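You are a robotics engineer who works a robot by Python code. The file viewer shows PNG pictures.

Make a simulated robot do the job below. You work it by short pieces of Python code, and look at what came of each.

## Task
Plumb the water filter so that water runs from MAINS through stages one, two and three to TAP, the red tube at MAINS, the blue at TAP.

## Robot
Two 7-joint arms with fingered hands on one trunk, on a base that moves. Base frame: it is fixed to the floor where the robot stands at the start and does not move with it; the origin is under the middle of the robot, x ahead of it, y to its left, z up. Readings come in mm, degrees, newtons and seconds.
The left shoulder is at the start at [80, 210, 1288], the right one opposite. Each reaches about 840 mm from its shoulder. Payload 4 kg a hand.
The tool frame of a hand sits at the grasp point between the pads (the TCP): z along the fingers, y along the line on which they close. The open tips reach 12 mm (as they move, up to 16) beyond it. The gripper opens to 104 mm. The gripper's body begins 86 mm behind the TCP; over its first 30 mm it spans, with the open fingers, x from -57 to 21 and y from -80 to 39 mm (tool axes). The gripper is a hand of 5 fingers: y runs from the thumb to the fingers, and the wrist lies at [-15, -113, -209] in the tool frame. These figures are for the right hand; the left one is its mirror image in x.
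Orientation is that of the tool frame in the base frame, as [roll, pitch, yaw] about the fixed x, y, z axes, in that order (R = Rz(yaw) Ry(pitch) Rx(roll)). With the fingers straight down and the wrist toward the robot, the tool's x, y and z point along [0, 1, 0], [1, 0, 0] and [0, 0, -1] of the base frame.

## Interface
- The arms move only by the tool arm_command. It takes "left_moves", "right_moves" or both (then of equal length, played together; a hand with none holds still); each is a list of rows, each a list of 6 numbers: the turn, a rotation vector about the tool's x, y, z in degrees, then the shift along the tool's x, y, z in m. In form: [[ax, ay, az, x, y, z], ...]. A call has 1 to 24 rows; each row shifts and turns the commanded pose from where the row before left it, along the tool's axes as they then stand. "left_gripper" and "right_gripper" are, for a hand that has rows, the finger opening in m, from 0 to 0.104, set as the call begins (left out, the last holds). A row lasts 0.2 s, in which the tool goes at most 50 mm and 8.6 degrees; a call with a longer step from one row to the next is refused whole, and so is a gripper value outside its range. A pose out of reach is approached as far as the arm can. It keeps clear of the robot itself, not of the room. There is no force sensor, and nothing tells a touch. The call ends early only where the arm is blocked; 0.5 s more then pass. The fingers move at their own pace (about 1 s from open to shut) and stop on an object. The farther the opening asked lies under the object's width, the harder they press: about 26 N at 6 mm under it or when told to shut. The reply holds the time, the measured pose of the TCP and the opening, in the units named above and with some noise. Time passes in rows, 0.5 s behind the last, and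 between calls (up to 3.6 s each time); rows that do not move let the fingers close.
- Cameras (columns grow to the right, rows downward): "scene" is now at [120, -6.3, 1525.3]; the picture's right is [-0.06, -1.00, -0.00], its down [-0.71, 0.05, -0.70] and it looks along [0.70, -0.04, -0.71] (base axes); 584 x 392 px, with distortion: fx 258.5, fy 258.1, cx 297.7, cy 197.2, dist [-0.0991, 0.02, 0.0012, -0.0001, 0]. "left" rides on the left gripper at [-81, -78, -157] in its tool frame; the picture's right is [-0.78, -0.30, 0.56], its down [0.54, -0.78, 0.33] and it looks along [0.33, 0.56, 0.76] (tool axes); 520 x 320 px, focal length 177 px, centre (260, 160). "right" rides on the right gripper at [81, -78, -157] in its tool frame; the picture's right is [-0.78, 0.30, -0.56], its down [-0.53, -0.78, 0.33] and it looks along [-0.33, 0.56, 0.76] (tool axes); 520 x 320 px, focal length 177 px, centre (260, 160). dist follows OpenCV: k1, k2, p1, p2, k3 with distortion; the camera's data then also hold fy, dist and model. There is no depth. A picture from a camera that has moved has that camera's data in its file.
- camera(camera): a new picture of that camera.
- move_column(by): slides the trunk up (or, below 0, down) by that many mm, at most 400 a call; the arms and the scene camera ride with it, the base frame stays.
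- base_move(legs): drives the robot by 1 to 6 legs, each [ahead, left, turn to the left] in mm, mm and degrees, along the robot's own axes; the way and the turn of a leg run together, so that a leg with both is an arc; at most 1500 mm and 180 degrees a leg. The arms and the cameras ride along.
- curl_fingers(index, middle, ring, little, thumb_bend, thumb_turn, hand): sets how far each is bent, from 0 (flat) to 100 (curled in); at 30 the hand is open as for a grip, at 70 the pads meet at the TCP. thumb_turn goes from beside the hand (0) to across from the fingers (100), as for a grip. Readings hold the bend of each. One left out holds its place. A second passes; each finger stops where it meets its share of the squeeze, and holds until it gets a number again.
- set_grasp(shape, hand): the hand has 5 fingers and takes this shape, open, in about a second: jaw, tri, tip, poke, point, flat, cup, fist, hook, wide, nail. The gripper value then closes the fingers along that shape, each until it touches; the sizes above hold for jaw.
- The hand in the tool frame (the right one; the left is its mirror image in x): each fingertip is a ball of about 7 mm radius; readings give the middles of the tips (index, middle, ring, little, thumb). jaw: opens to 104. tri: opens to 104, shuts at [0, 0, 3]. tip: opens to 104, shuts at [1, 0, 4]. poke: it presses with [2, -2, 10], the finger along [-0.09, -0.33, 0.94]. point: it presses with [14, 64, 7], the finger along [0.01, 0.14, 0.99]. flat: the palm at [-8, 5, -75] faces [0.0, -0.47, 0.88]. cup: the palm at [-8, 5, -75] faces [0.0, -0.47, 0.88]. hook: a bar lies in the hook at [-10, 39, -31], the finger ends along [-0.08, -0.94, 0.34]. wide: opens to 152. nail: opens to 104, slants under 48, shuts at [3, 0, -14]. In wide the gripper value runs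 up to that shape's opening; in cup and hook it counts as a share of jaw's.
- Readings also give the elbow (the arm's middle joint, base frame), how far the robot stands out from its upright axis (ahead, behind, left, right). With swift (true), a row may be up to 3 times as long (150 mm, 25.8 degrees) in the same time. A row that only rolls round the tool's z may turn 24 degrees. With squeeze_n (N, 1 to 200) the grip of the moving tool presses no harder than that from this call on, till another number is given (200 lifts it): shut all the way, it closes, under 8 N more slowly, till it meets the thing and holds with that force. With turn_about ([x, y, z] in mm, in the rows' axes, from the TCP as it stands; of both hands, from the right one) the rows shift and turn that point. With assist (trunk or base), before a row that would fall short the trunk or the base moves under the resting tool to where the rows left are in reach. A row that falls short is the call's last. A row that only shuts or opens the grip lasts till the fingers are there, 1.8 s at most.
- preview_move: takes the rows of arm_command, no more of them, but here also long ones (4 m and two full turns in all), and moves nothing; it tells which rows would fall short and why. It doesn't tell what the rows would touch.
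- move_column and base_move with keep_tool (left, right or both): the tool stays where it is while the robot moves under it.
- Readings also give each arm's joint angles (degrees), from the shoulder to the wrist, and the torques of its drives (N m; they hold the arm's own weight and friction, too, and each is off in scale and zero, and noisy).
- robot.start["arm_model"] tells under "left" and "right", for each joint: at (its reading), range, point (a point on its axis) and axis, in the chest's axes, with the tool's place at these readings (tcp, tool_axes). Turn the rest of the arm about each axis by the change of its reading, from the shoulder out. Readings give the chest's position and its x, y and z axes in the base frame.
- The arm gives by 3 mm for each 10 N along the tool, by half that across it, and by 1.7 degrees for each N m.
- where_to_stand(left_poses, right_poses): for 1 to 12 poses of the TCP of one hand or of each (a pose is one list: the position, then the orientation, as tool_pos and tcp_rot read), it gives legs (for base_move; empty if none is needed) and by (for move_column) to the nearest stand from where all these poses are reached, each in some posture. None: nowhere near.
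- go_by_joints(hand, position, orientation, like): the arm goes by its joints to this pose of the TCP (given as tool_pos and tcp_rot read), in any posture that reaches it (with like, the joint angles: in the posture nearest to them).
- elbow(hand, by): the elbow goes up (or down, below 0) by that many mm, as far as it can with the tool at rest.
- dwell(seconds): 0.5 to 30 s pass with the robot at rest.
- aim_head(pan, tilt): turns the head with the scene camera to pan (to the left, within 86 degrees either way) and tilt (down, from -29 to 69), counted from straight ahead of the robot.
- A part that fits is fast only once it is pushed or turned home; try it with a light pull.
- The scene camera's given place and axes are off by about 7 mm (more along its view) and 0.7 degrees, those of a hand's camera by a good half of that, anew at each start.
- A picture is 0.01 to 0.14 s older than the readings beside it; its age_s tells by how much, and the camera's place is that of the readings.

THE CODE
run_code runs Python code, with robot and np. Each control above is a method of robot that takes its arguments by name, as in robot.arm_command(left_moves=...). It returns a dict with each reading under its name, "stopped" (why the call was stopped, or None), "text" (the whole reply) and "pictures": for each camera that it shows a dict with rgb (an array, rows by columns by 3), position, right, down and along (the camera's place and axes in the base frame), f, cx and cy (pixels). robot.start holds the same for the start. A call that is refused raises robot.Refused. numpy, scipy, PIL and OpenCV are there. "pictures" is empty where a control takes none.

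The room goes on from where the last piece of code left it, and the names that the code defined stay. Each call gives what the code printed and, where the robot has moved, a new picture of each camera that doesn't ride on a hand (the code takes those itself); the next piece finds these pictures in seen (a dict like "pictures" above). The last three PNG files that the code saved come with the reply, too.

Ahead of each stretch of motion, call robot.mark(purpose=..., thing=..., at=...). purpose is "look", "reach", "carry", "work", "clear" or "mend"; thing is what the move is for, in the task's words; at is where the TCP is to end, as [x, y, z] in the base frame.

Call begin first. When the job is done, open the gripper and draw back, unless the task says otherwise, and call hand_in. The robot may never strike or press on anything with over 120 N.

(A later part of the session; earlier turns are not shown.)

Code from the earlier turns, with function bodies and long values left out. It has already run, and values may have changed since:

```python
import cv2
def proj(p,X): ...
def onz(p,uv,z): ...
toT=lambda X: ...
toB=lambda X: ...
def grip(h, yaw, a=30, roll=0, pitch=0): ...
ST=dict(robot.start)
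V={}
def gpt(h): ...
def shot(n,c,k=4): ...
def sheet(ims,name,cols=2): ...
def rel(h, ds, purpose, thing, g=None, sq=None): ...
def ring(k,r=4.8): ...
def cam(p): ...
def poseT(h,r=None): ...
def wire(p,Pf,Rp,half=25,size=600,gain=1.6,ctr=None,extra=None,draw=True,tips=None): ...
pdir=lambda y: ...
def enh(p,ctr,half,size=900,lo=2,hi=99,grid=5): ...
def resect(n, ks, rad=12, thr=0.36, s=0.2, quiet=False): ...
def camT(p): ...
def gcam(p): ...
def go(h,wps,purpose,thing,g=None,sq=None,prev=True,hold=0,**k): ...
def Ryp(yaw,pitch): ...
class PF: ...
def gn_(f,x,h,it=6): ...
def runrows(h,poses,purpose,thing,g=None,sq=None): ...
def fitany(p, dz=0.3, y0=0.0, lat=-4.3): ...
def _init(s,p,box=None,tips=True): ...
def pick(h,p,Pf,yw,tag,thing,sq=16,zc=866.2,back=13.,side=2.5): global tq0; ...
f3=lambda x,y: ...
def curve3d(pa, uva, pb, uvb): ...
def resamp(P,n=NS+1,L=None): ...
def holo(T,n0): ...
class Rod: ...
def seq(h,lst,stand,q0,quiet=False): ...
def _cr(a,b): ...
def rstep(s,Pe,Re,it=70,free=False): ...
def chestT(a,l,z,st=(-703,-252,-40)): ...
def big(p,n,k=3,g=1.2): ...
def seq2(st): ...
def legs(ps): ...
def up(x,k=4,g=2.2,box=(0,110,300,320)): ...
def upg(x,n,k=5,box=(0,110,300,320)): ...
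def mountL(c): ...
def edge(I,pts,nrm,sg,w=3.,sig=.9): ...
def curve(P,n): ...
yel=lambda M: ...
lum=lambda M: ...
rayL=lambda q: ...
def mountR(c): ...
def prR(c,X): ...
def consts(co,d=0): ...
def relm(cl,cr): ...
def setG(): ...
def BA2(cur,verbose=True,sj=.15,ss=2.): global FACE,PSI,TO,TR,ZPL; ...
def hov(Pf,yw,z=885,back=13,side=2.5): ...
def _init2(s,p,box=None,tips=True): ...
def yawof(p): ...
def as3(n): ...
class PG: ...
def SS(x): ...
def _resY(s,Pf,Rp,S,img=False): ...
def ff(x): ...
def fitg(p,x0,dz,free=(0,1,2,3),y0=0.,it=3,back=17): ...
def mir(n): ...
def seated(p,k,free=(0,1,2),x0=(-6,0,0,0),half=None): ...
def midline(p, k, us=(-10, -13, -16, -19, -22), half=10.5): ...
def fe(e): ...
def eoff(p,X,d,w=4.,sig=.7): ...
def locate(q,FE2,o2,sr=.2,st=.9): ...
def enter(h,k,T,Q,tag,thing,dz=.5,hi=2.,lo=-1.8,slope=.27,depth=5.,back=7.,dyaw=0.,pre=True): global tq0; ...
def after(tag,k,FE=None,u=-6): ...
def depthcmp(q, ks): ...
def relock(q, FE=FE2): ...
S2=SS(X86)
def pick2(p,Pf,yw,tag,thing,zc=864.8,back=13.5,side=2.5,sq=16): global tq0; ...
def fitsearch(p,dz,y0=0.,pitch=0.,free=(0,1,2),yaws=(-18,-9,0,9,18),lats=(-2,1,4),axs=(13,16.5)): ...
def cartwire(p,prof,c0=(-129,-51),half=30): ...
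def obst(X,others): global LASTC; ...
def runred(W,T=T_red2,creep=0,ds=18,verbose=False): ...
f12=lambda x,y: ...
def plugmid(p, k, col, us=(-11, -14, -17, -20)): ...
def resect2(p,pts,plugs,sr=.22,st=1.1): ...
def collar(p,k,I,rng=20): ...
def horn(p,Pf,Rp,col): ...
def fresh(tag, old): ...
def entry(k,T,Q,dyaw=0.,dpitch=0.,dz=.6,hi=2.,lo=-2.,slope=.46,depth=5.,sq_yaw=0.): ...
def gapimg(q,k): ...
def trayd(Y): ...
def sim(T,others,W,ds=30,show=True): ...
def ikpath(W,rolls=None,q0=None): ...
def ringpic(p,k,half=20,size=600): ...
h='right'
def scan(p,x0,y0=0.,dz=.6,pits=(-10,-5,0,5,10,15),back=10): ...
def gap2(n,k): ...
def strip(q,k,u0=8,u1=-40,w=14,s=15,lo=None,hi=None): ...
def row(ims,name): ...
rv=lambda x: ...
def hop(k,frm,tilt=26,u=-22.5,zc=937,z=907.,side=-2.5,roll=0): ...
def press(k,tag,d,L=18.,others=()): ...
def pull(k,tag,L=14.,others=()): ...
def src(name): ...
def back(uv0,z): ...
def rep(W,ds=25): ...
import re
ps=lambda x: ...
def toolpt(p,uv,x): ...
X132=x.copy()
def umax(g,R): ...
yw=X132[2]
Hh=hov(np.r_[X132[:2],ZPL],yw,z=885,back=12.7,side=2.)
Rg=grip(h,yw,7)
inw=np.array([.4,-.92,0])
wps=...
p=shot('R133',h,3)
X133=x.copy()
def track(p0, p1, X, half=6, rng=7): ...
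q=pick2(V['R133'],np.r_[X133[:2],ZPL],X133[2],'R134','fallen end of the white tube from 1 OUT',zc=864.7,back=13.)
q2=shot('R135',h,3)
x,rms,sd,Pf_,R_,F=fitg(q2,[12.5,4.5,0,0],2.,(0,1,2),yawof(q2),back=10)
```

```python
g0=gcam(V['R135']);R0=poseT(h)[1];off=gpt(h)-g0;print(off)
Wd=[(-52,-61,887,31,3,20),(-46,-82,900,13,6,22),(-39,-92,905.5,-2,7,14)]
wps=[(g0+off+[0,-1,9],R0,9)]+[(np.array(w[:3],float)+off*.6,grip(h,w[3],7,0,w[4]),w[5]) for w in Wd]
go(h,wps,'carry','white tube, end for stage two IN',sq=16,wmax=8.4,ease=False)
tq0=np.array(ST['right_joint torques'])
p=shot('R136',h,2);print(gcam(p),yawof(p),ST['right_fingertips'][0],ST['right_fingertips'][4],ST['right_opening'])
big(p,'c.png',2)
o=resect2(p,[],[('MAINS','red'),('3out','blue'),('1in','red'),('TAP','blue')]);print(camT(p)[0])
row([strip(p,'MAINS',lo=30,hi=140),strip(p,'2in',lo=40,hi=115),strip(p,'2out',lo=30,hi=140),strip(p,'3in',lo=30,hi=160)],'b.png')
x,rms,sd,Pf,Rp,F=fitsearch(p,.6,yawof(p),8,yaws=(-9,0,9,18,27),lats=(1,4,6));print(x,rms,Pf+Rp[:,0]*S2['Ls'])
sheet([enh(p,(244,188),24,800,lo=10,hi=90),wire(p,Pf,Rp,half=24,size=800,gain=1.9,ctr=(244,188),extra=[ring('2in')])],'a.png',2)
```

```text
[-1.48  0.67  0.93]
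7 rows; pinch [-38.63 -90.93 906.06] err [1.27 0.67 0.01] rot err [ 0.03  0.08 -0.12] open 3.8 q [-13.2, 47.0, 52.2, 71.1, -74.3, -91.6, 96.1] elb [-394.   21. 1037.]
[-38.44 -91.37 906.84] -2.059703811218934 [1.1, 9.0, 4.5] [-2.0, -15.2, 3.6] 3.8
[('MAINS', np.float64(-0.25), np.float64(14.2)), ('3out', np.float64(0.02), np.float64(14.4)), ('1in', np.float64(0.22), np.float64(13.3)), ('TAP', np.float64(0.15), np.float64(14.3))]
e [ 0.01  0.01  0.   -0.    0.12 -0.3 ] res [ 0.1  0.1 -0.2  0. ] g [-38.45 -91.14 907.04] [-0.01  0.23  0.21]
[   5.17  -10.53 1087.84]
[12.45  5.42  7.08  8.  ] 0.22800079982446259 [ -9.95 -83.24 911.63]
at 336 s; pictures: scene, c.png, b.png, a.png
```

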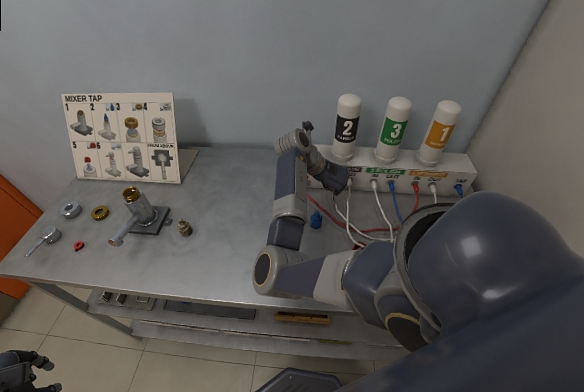

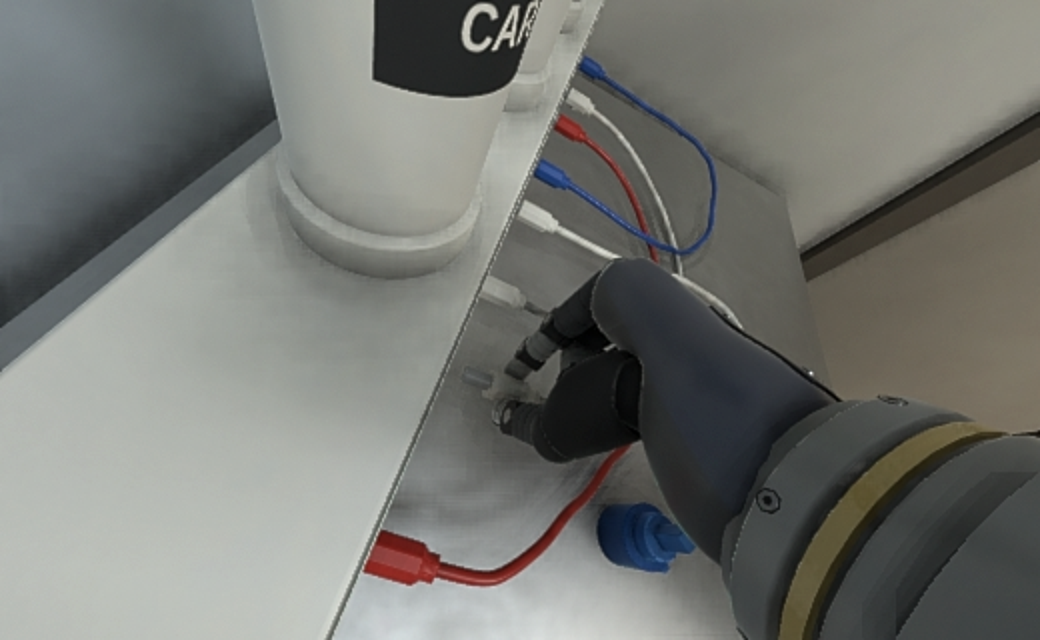

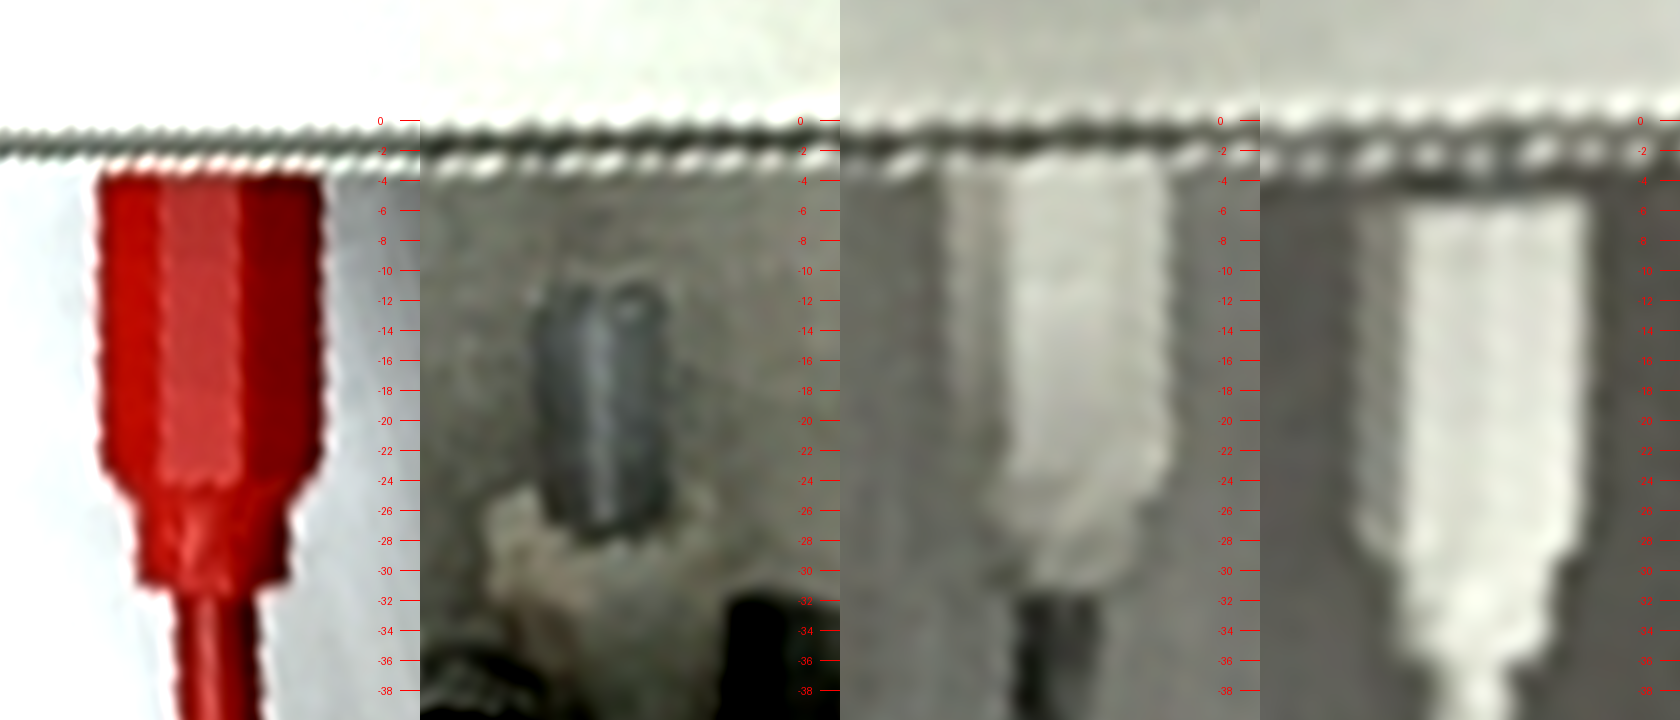

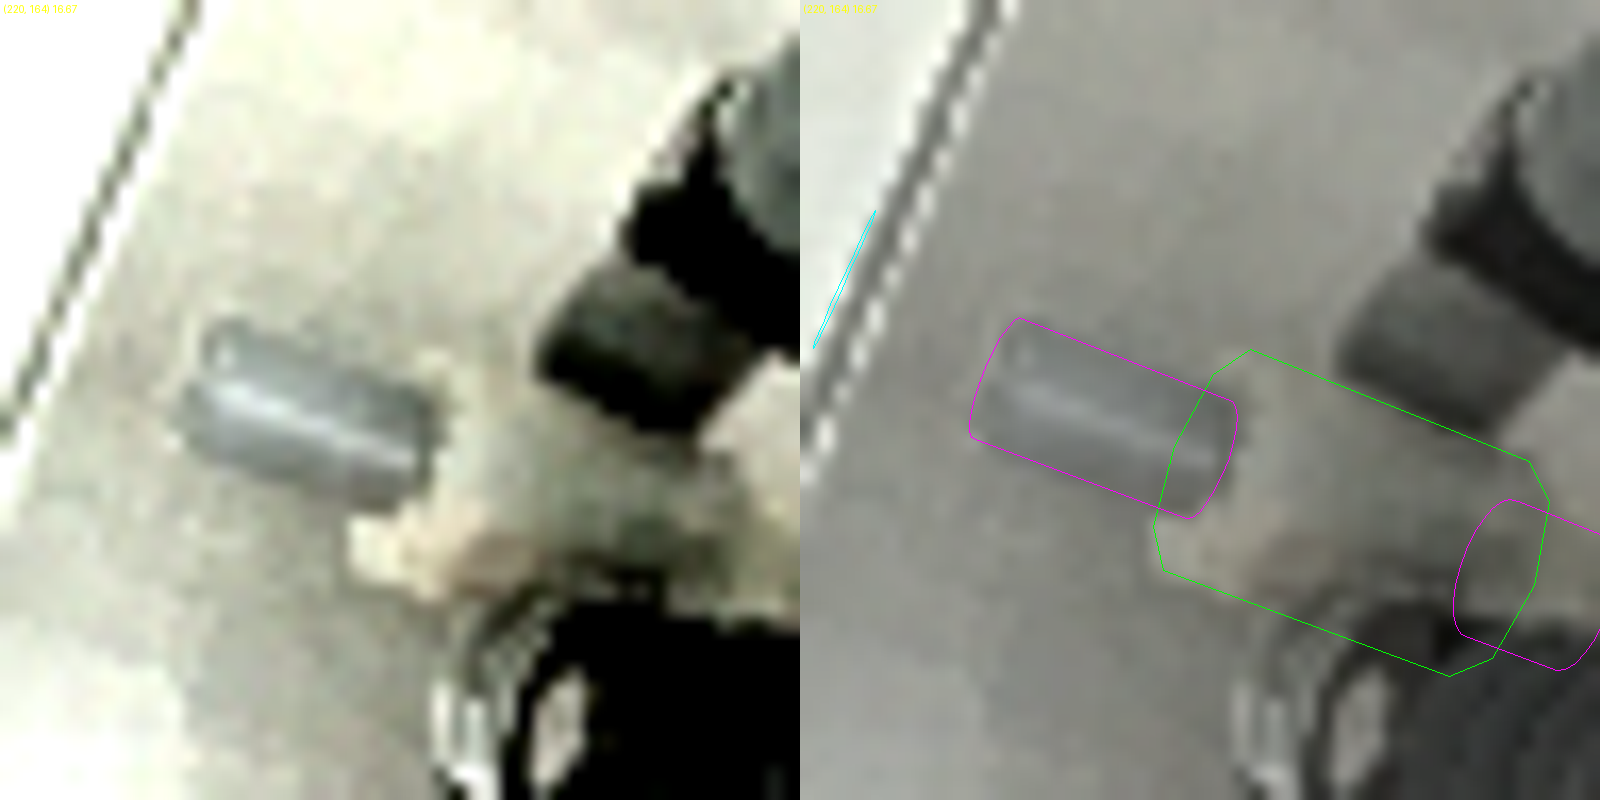

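```python
p=V['R136'];y0=yawof(p)
F=scan(p,[12.45,5.42,7.08,8],y0,pits=(0,4,8,12,16,20,24),back=7)
ims=[]
for pit in(4,10,16,22):
    x,rms,sd,Pf,Rp,F=fitg(p,[12.45+.13*(pit-8),5.42,7.08+.42*(pit-8),pit],.6,(0,1,2),y0,it=1,back=7);print(pit,x,round(rms,3),'tip',Pf+Rp[:,0]*S2['Ls'],horn(p,Pf,Rp,'white')[::2])
    c=cam(p);th=np.linspace(0,2*np.pi,40)
    ex=[Pf+Rp[:,0]*a+r*(np.outer(np.cos(th),Rp[:,1])+np.outer(np.sin(th),Rp[:,2])) for a,r in((0,6.7),(0,4.37),(S2['Ls'],3.8))]
    ims.append(wire(p,np.array([0,900,0.]),Rp,half=13,size=520,gain=2.2,ctr=(240,191),extra=ex))
ims+=[enh(p,(240,191),13,520,lo=10,hi=97),enh(V['R126'],(240,189),13,520,lo=10,hi=97),enh(V['R100'],(240,185),13,520,lo=10,hi=97),enh(V['R125'],(240,189),13,520,lo=2,hi=97)]
sheet(ims,'a.png',4)
q=V['R125'];o=camT(q)[0];Pf0=np.array([-226.07,29.3,866]);print('face on table',np.degrees(np.arcsin(pdir(94)@(o-Pf0)/np.linalg.norm(o-Pf0))))
```

```text
0 [11.83  8.21  1.12] 0.3742 face 8.9 tip [-10.09 -83.39 907.64]
4 [11.98  5.73  4.26] 0.2931 face 13.7 tip [-10.11 -84.33 909.61]
8 [12.5   5.65  6.21] 0.2719 face 18.1 tip [ -9.86 -83.44 911.64]
12 [13.04  5.45  8.45] 0.266 face 22.6 tip [ -9.79 -82.5  913.73]
16 [13.56  5.46  9.77] 0.277 face 26.8 tip [ -9.86 -81.84 915.86]
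20 [14.26  5.43 10.73] 0.3089 face 30.8 tip [ -9.92 -81.4  918.07]
24 [15.19  3.01 17.78] 0.4058 face 37.1 tip [-10.7  -80.36 920.42]
4 [11.97  5.66  4.48  4.  ] 0.293 tip [-10.12 -84.3  909.61] (np.float64(13.8), np.float64(-2.49))
10 [12.78  5.54  7.39 10.  ] 0.266 tip [ -9.8  -82.95 912.68] (np.float64(20.4), np.float64(-2.5))
16 [13.6   5.36 10.48 16.  ] 0.275 tip [ -9.88 -81.59 915.87] (np.float64(27.0), np.float64(-2.5))
22 [14.92  5.19 13.78 22.  ] 0.305 tip [ -9.97 -80.09 919.31] (np.float64(33.7), np.float64(-2.43))
face on table 14.344013565819248
at 336 s; pictures: none, as the robot has not moved
```

```python
p0=V['R136'];T=np.array([-10.1,-82.15,914.8]);Q=gcam(p0)
p1=fresh('R137',p0);d,cc=track(p0,p1,T-3.5*Ryp(7.5,14)[:,0]);print(d,cc)
if cc>.7 and np.linalg.norm(d)<5:
    ps_=entry('2in',T+d,Q,hi=2.5,lo=-2.2,depth=5.5,sq_yaw=9+d[1]*2)
    runrows(h,ps_,'work','white tube, end for stage two IN')
    q=after('R138','2in',u=-12);print([np.round(a[0],1) for a in ps_])
    row([strip(p1,'2in',lo=40,hi=115),strip(q,'MAINS',lo=30,hi=140),strip(q,'2in',lo=40,hi=115),strip(q,'2out',lo=30,hi=140)],'b.png')
else: sheet([enh(p0,(244,188),30,800),enh(p1,(244,188),30,800)],'a.png',2)
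```

```text
[-0.   -0.01 -0.01] 0.9302451014518738
R138 g [-24.28 -92.51 905.76] [-23.67 -93.17 905.6 ] F [1.94 1.2  0.56] [1.1, 9.0, 4.5] [-2.1, -15.2, 3.7] 2.9
[array([ 3.6, -1.8, -2.1]), array([ 7.1, -3.7, -4.3]), array([ 9.8, -3.7, -4.3]), array([11.3, -3.9, -4.7]), array([12.1, -4.8, -6.6]), array([12.6, -5.8, -9. ]), array([13.2, -3.5, -4.6]), array([14. , -1.7, -1.8]), array([14.6, -0.4,  0.4])]
at 339 s; pictures: scene, a.png, b.png
```

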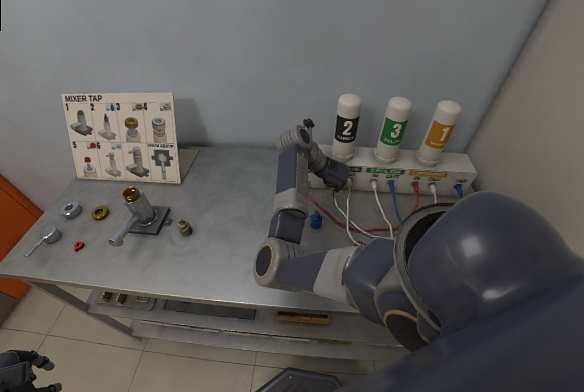

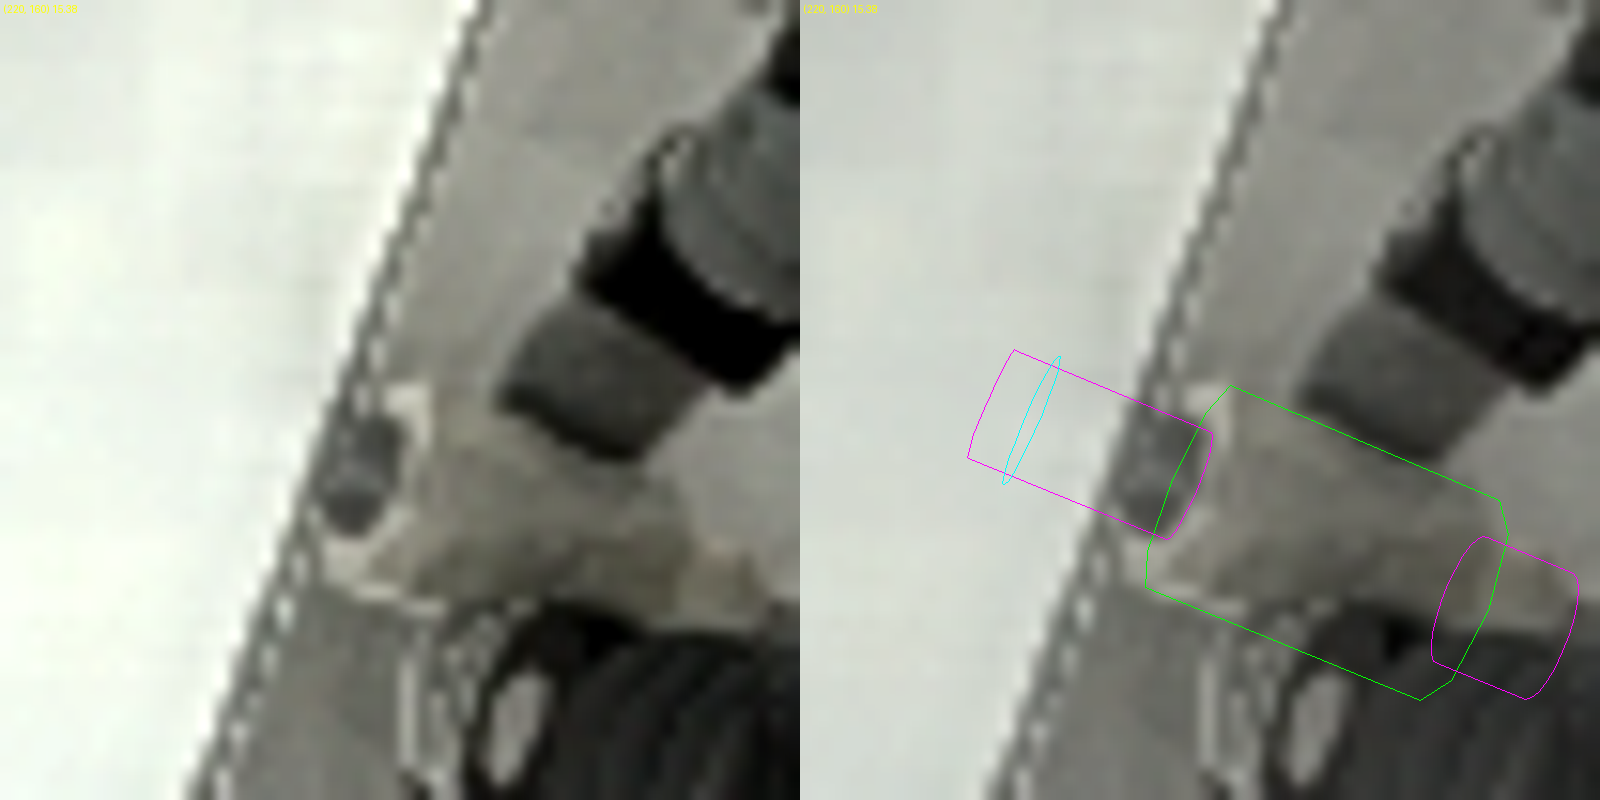

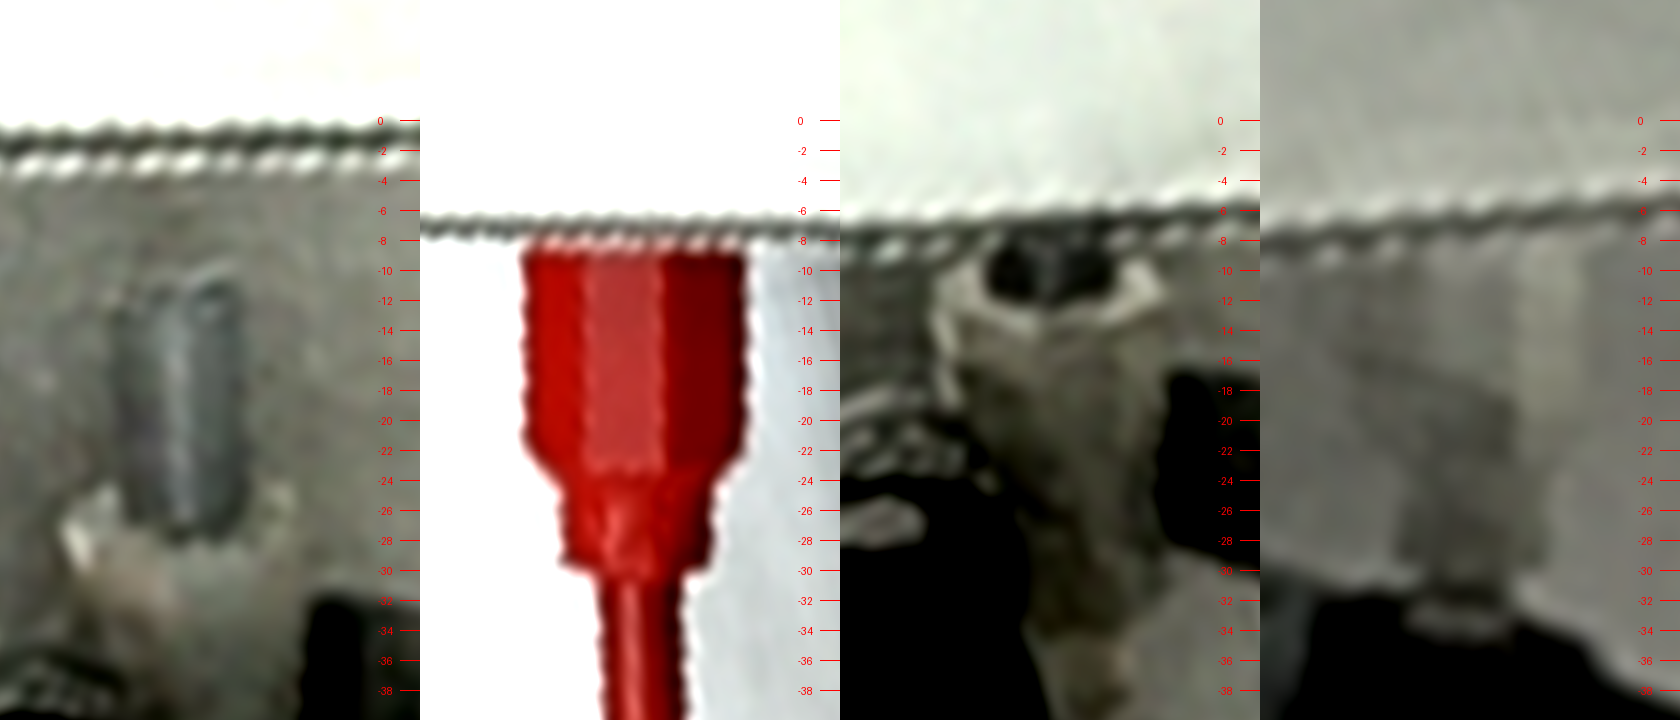

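```python
p=V['R138'];ims=[];th=np.linspace(0,2*np.pi,40);c=cam(p)
for pit in(0,7,14,21):
    Rp=Ryp(1+.4*pit,pit);Pf=toT(onz(c,(220+358/15.38-.5,164-4+475/15.38-.5),908-12*np.sin(np.radians(pit))))
    ex=[Pf+Rp[:,0]*a+r*(np.outer(np.cos(th),Rp[:,1])+np.outer(np.sin(th),Rp[:,2])) for a,r in((0,6.7),(0,4.37),(-21.3,6.7),(-30,4.6))];print(pit,Pf)
    ims.append(wire(p,np.array([0,900,0.]),Rp,half=17,size=600,gain=2.2,ctr=(254,194),extra=ex))
ims+=[enh(p,(254,194),17,600,lo=10,hi=85),enh(V['R93'],(254,194),17,600,lo=10,hi=85)]
sheet(ims,'d.png',3)
```

```text
0 [ -9.73 -86.85 907.99]
7 [ -9.97 -87.46 906.52]
14 [-10.21 -88.06 905.08]
21 [-10.45 -88.65 903.69]
at 339 s; pictures: d.png
```

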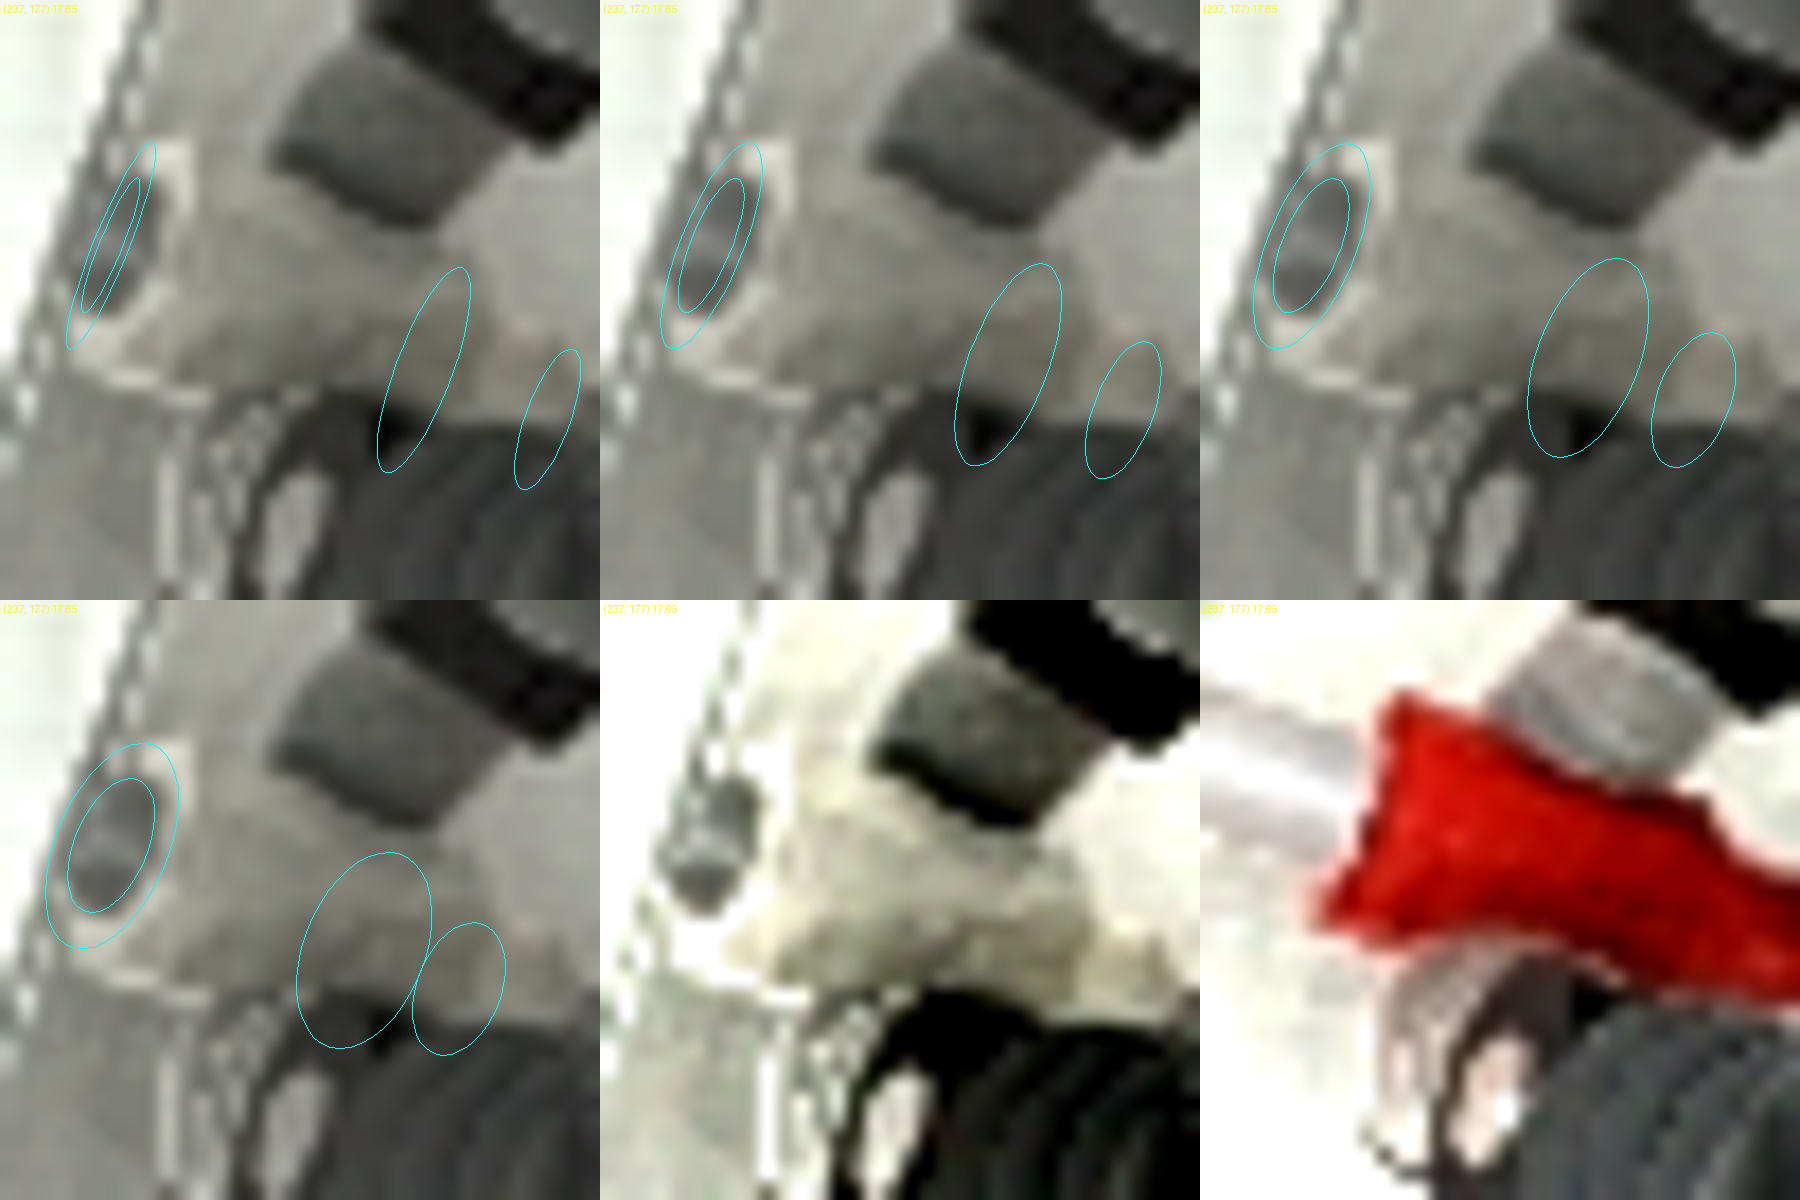

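```python
rel(h,[(.5,.4,2),(1.5,.3,1.5),(2.5,0,0),(2.5,0,0),(2,0,0)],'work','white tube, end for stage two IN')
q=after('R139','2in',u=-5)
row([strip(q,'MAINS',lo=30,hi=140),strip(q,'2in',lo=30,hi=115),strip(q,'2out',lo=30,hi=140)],'b.png')
```

```text
pinch [-18.32 -90.49 909.96] moved [5.98 2.04 4.2 ] turn [-0.19  0.21 -0.05] open 2.9 stopped None tq [0.77, 12.66, -4.45, 4.37, -0.63, 2.12, 0.23]
R139 g [-18.32 -90.49 909.96] [-18.01 -92.   909.01] F [7.42 0.41 0.92] [0.5, 10.4, 4.9] [-1.6, -12.7, 2.9] 2.9
at 341 s; pictures: scene, a.png, b.png
```

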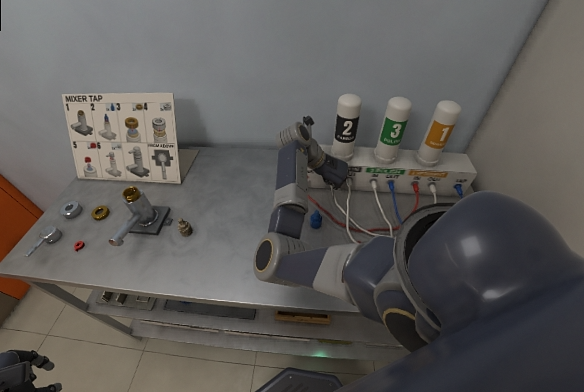

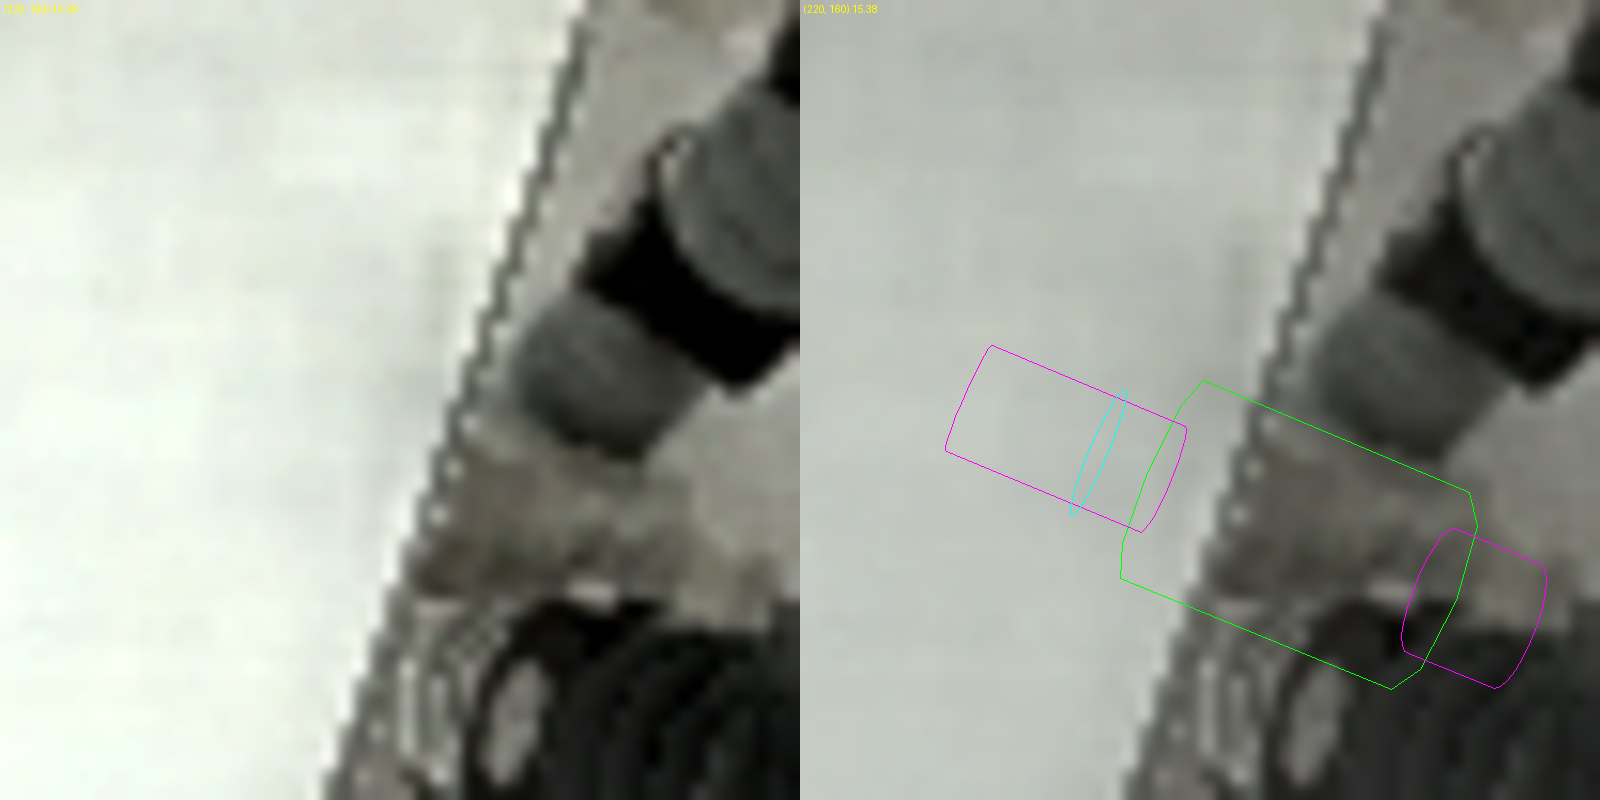

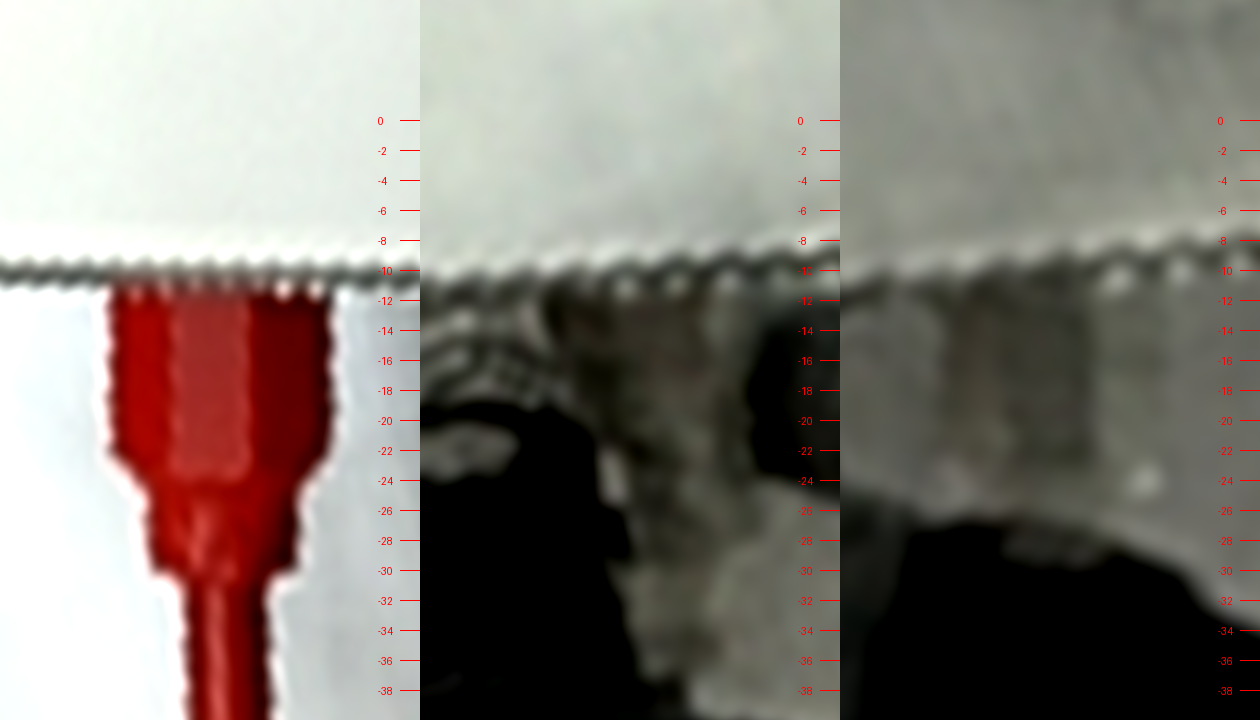

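```python
rel(h,[(3,.5,-.4),(3,.4,-.4),(3,0,0),(2.5,0,0),(1.5,0,0)],'work','white tube, end for stage two IN')
q=after('R140','2in',u=0)
row([strip(q,'MAINS',lo=30,hi=140),strip(q,'2in',lo=30,hi=115),strip(q,'2out',lo=30,hi=140)],'b.png')
```

```text
pinch [-10.73 -90.9  909.65] moved [ 7.65 -0.41 -0.29] turn [ 0.12  0.49 -0.48] open 3.2 stopped None tq [1.02, 14.69, -4.99, 3.18, -0.17, 4.04, 0.49]
R140 g [-10.73 -90.9  909.65] [ -7.27 -90.5  909.85] F [16.21  1.52 -1.73] [0.5, 10.4, 4.9] [-8.4, -13.9, 2.1] 3.2
at 342 s; pictures: scene, a.png, b.png
```

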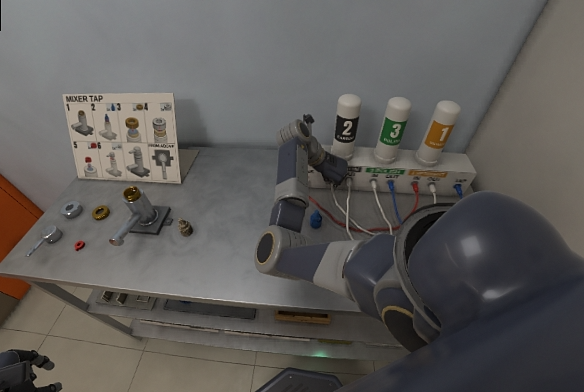

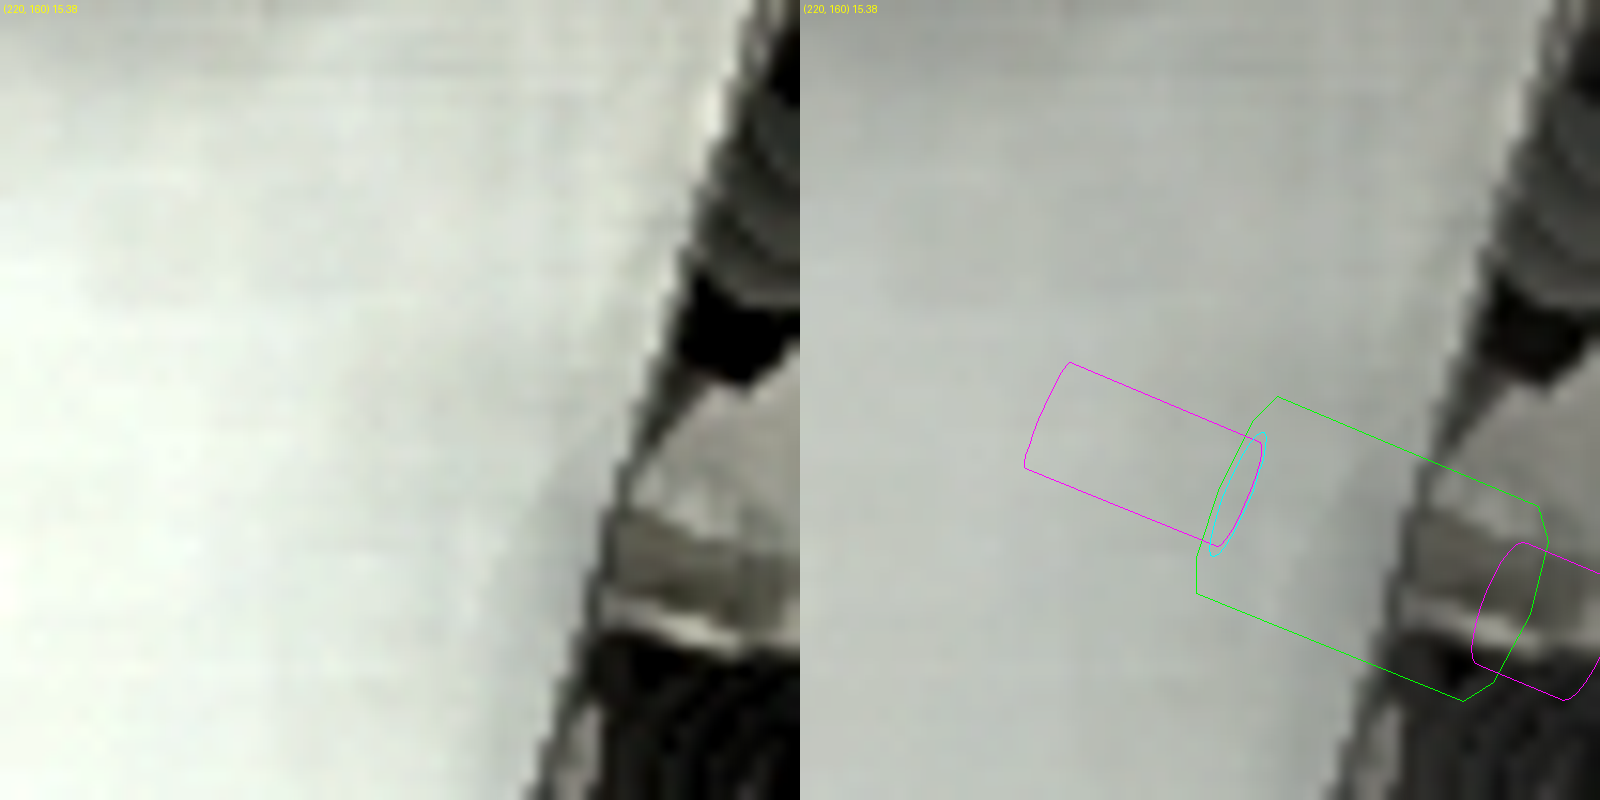

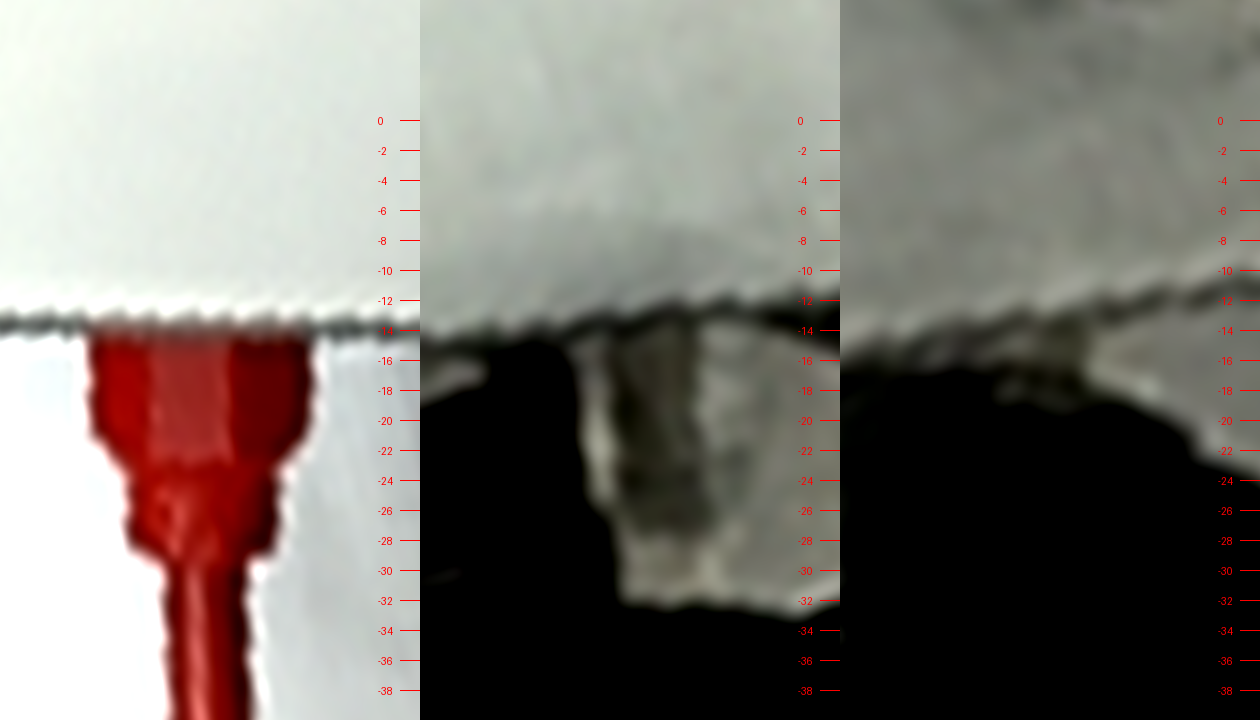

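```python
rel(h,[(-5,0,0),(-5,0,0)],'mend','white tube, end for stage two IN')
rel(h,[(0,0,0),(0,0,0)],'mend','white tube, end for stage two IN',g=25)
go(h,[(np.array([-23.,-89.5,907.]),grip(h,0,26),8)],'mend','white tube, end for stage two IN',wmax=5,ease=False)
tq0=np.array(ST['right_joint torques'])
q=after('R141','2in',u=-5.3)
row([strip(q,'MAINS',lo=30,hi=140),strip(q,'2in',lo=30,hi=135),strip(q,'2out',lo=30,hi=140),strip(q,'3in',lo=30,hi=160)],'b.png')
```

```text
pinch [-12.25 -90.79 909.37] moved [-1.61  0.1  -0.31] turn [ 0.06 -0.8   0.42] open 3.2 stopped None tq [-0.75, 10.9, -2.75, 3.09, -0.17, 0.55, -0.1]
pinch [-13.03 -91.65 908.46] moved [-0.77 -0.87 -0.9 ] turn [0.1  0.1  0.02] open 26.1 stopped None tq [0.07, 11.42, -3.24, 3.78, -0.82, 0.25, 0.01]
3 rows; pinch [-21.26 -86.88 906.4 ] err [ 1.73  2.58 -0.59] rot err [ 0.29 -0.01  0.21] open 25.7 q [-17.7, 40.7, 52.1, 76.8, -71.3, -82.7, 103.1] elb [-422.    7. 1011.]
R141 g [-21.26 -86.88 906.4 ] [-20.19 -87.48 907.34] F [0. 0. 0.] [0.1, 19.7, 3.4] [0.3, -21.2, 3.6] 25.7
at 345 s; pictures: scene, a.png, b.png
```

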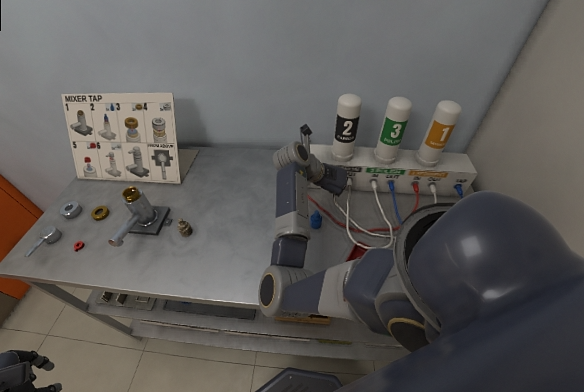

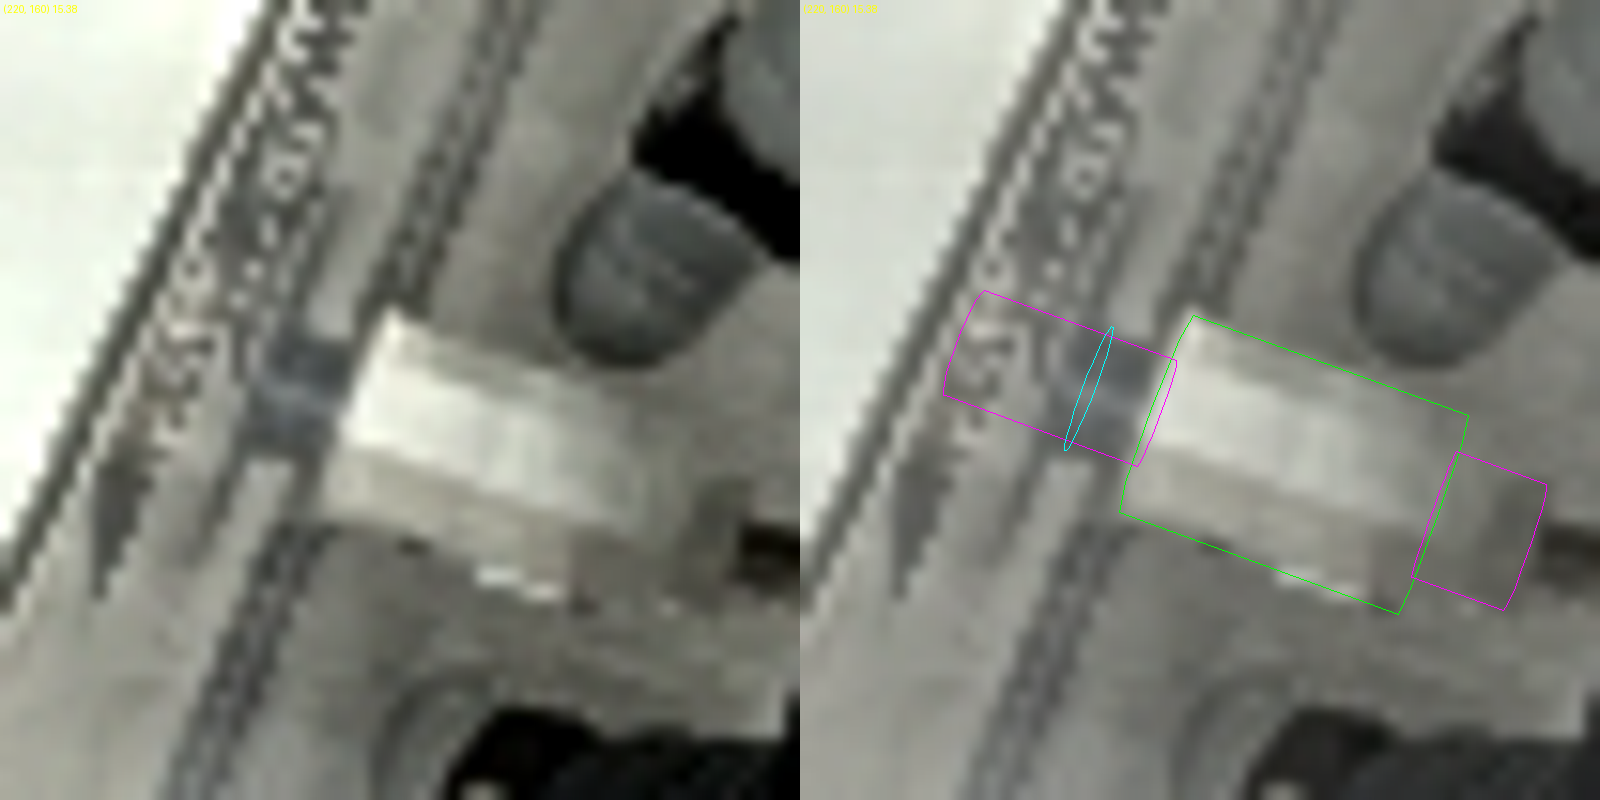

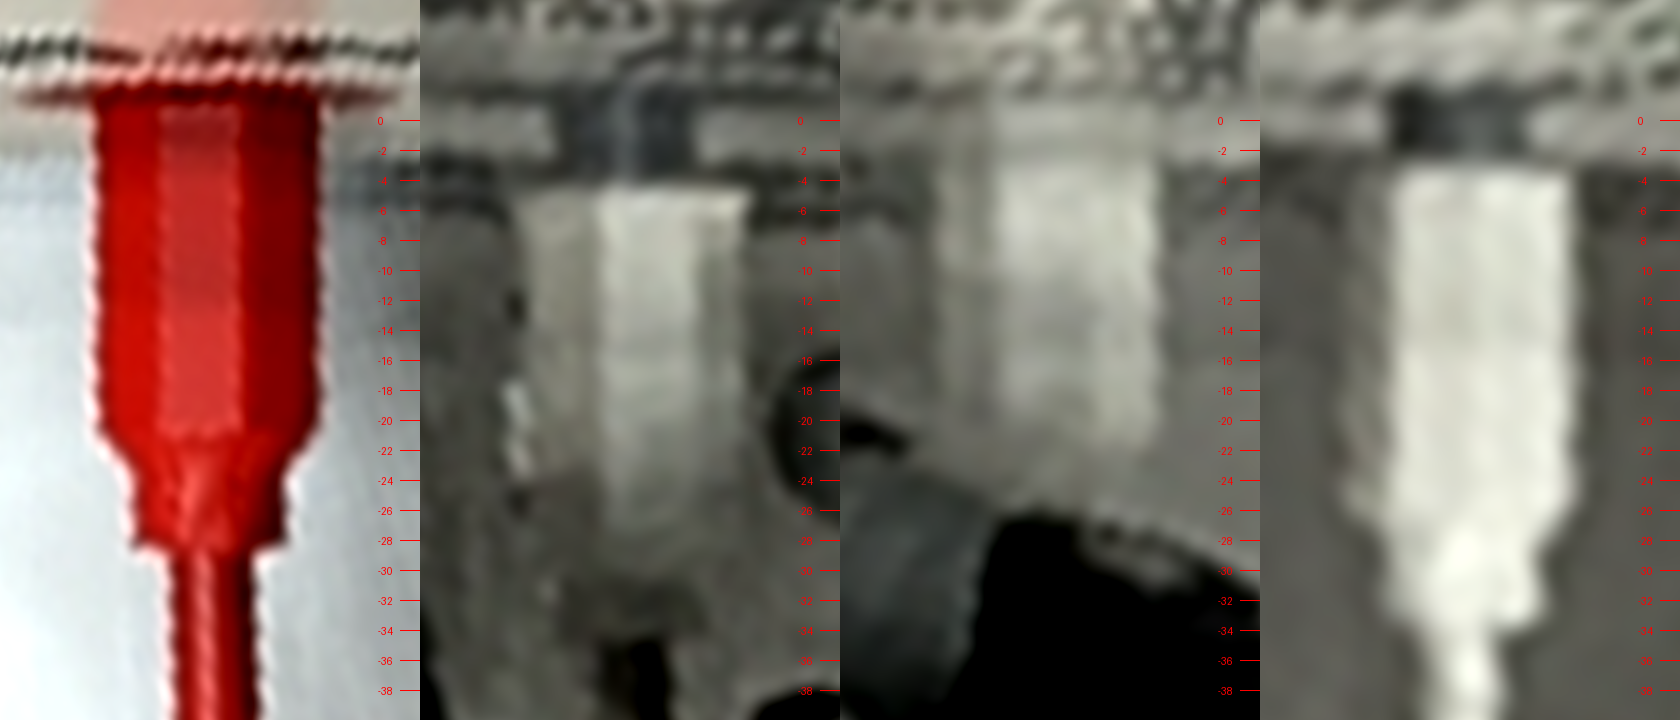

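```python
q=press('2in','R142',(-1.3,-1.8,-.4),L=19.5,others=('MAINS','2out'))
```

```text
pinch [ -9.83 -90.7  904.78] moved [11.5  -3.78 -1.6 ] turn [-0.18  0.6  -0.39] open 9.1 stopped None tq [0.77, 13.19, -5.4, 4.89, -0.9, 2.99, 0.38]
R142 g [ -9.83 -90.7  904.78] [ -9.26 -90.63 906.43] F [11.17  1.1   1.99] [1.6, 9.7, 3.9] [-1.8, -12.0, 2.1] 9.1
at 348 s; pictures: scene, a.png, b.png
```

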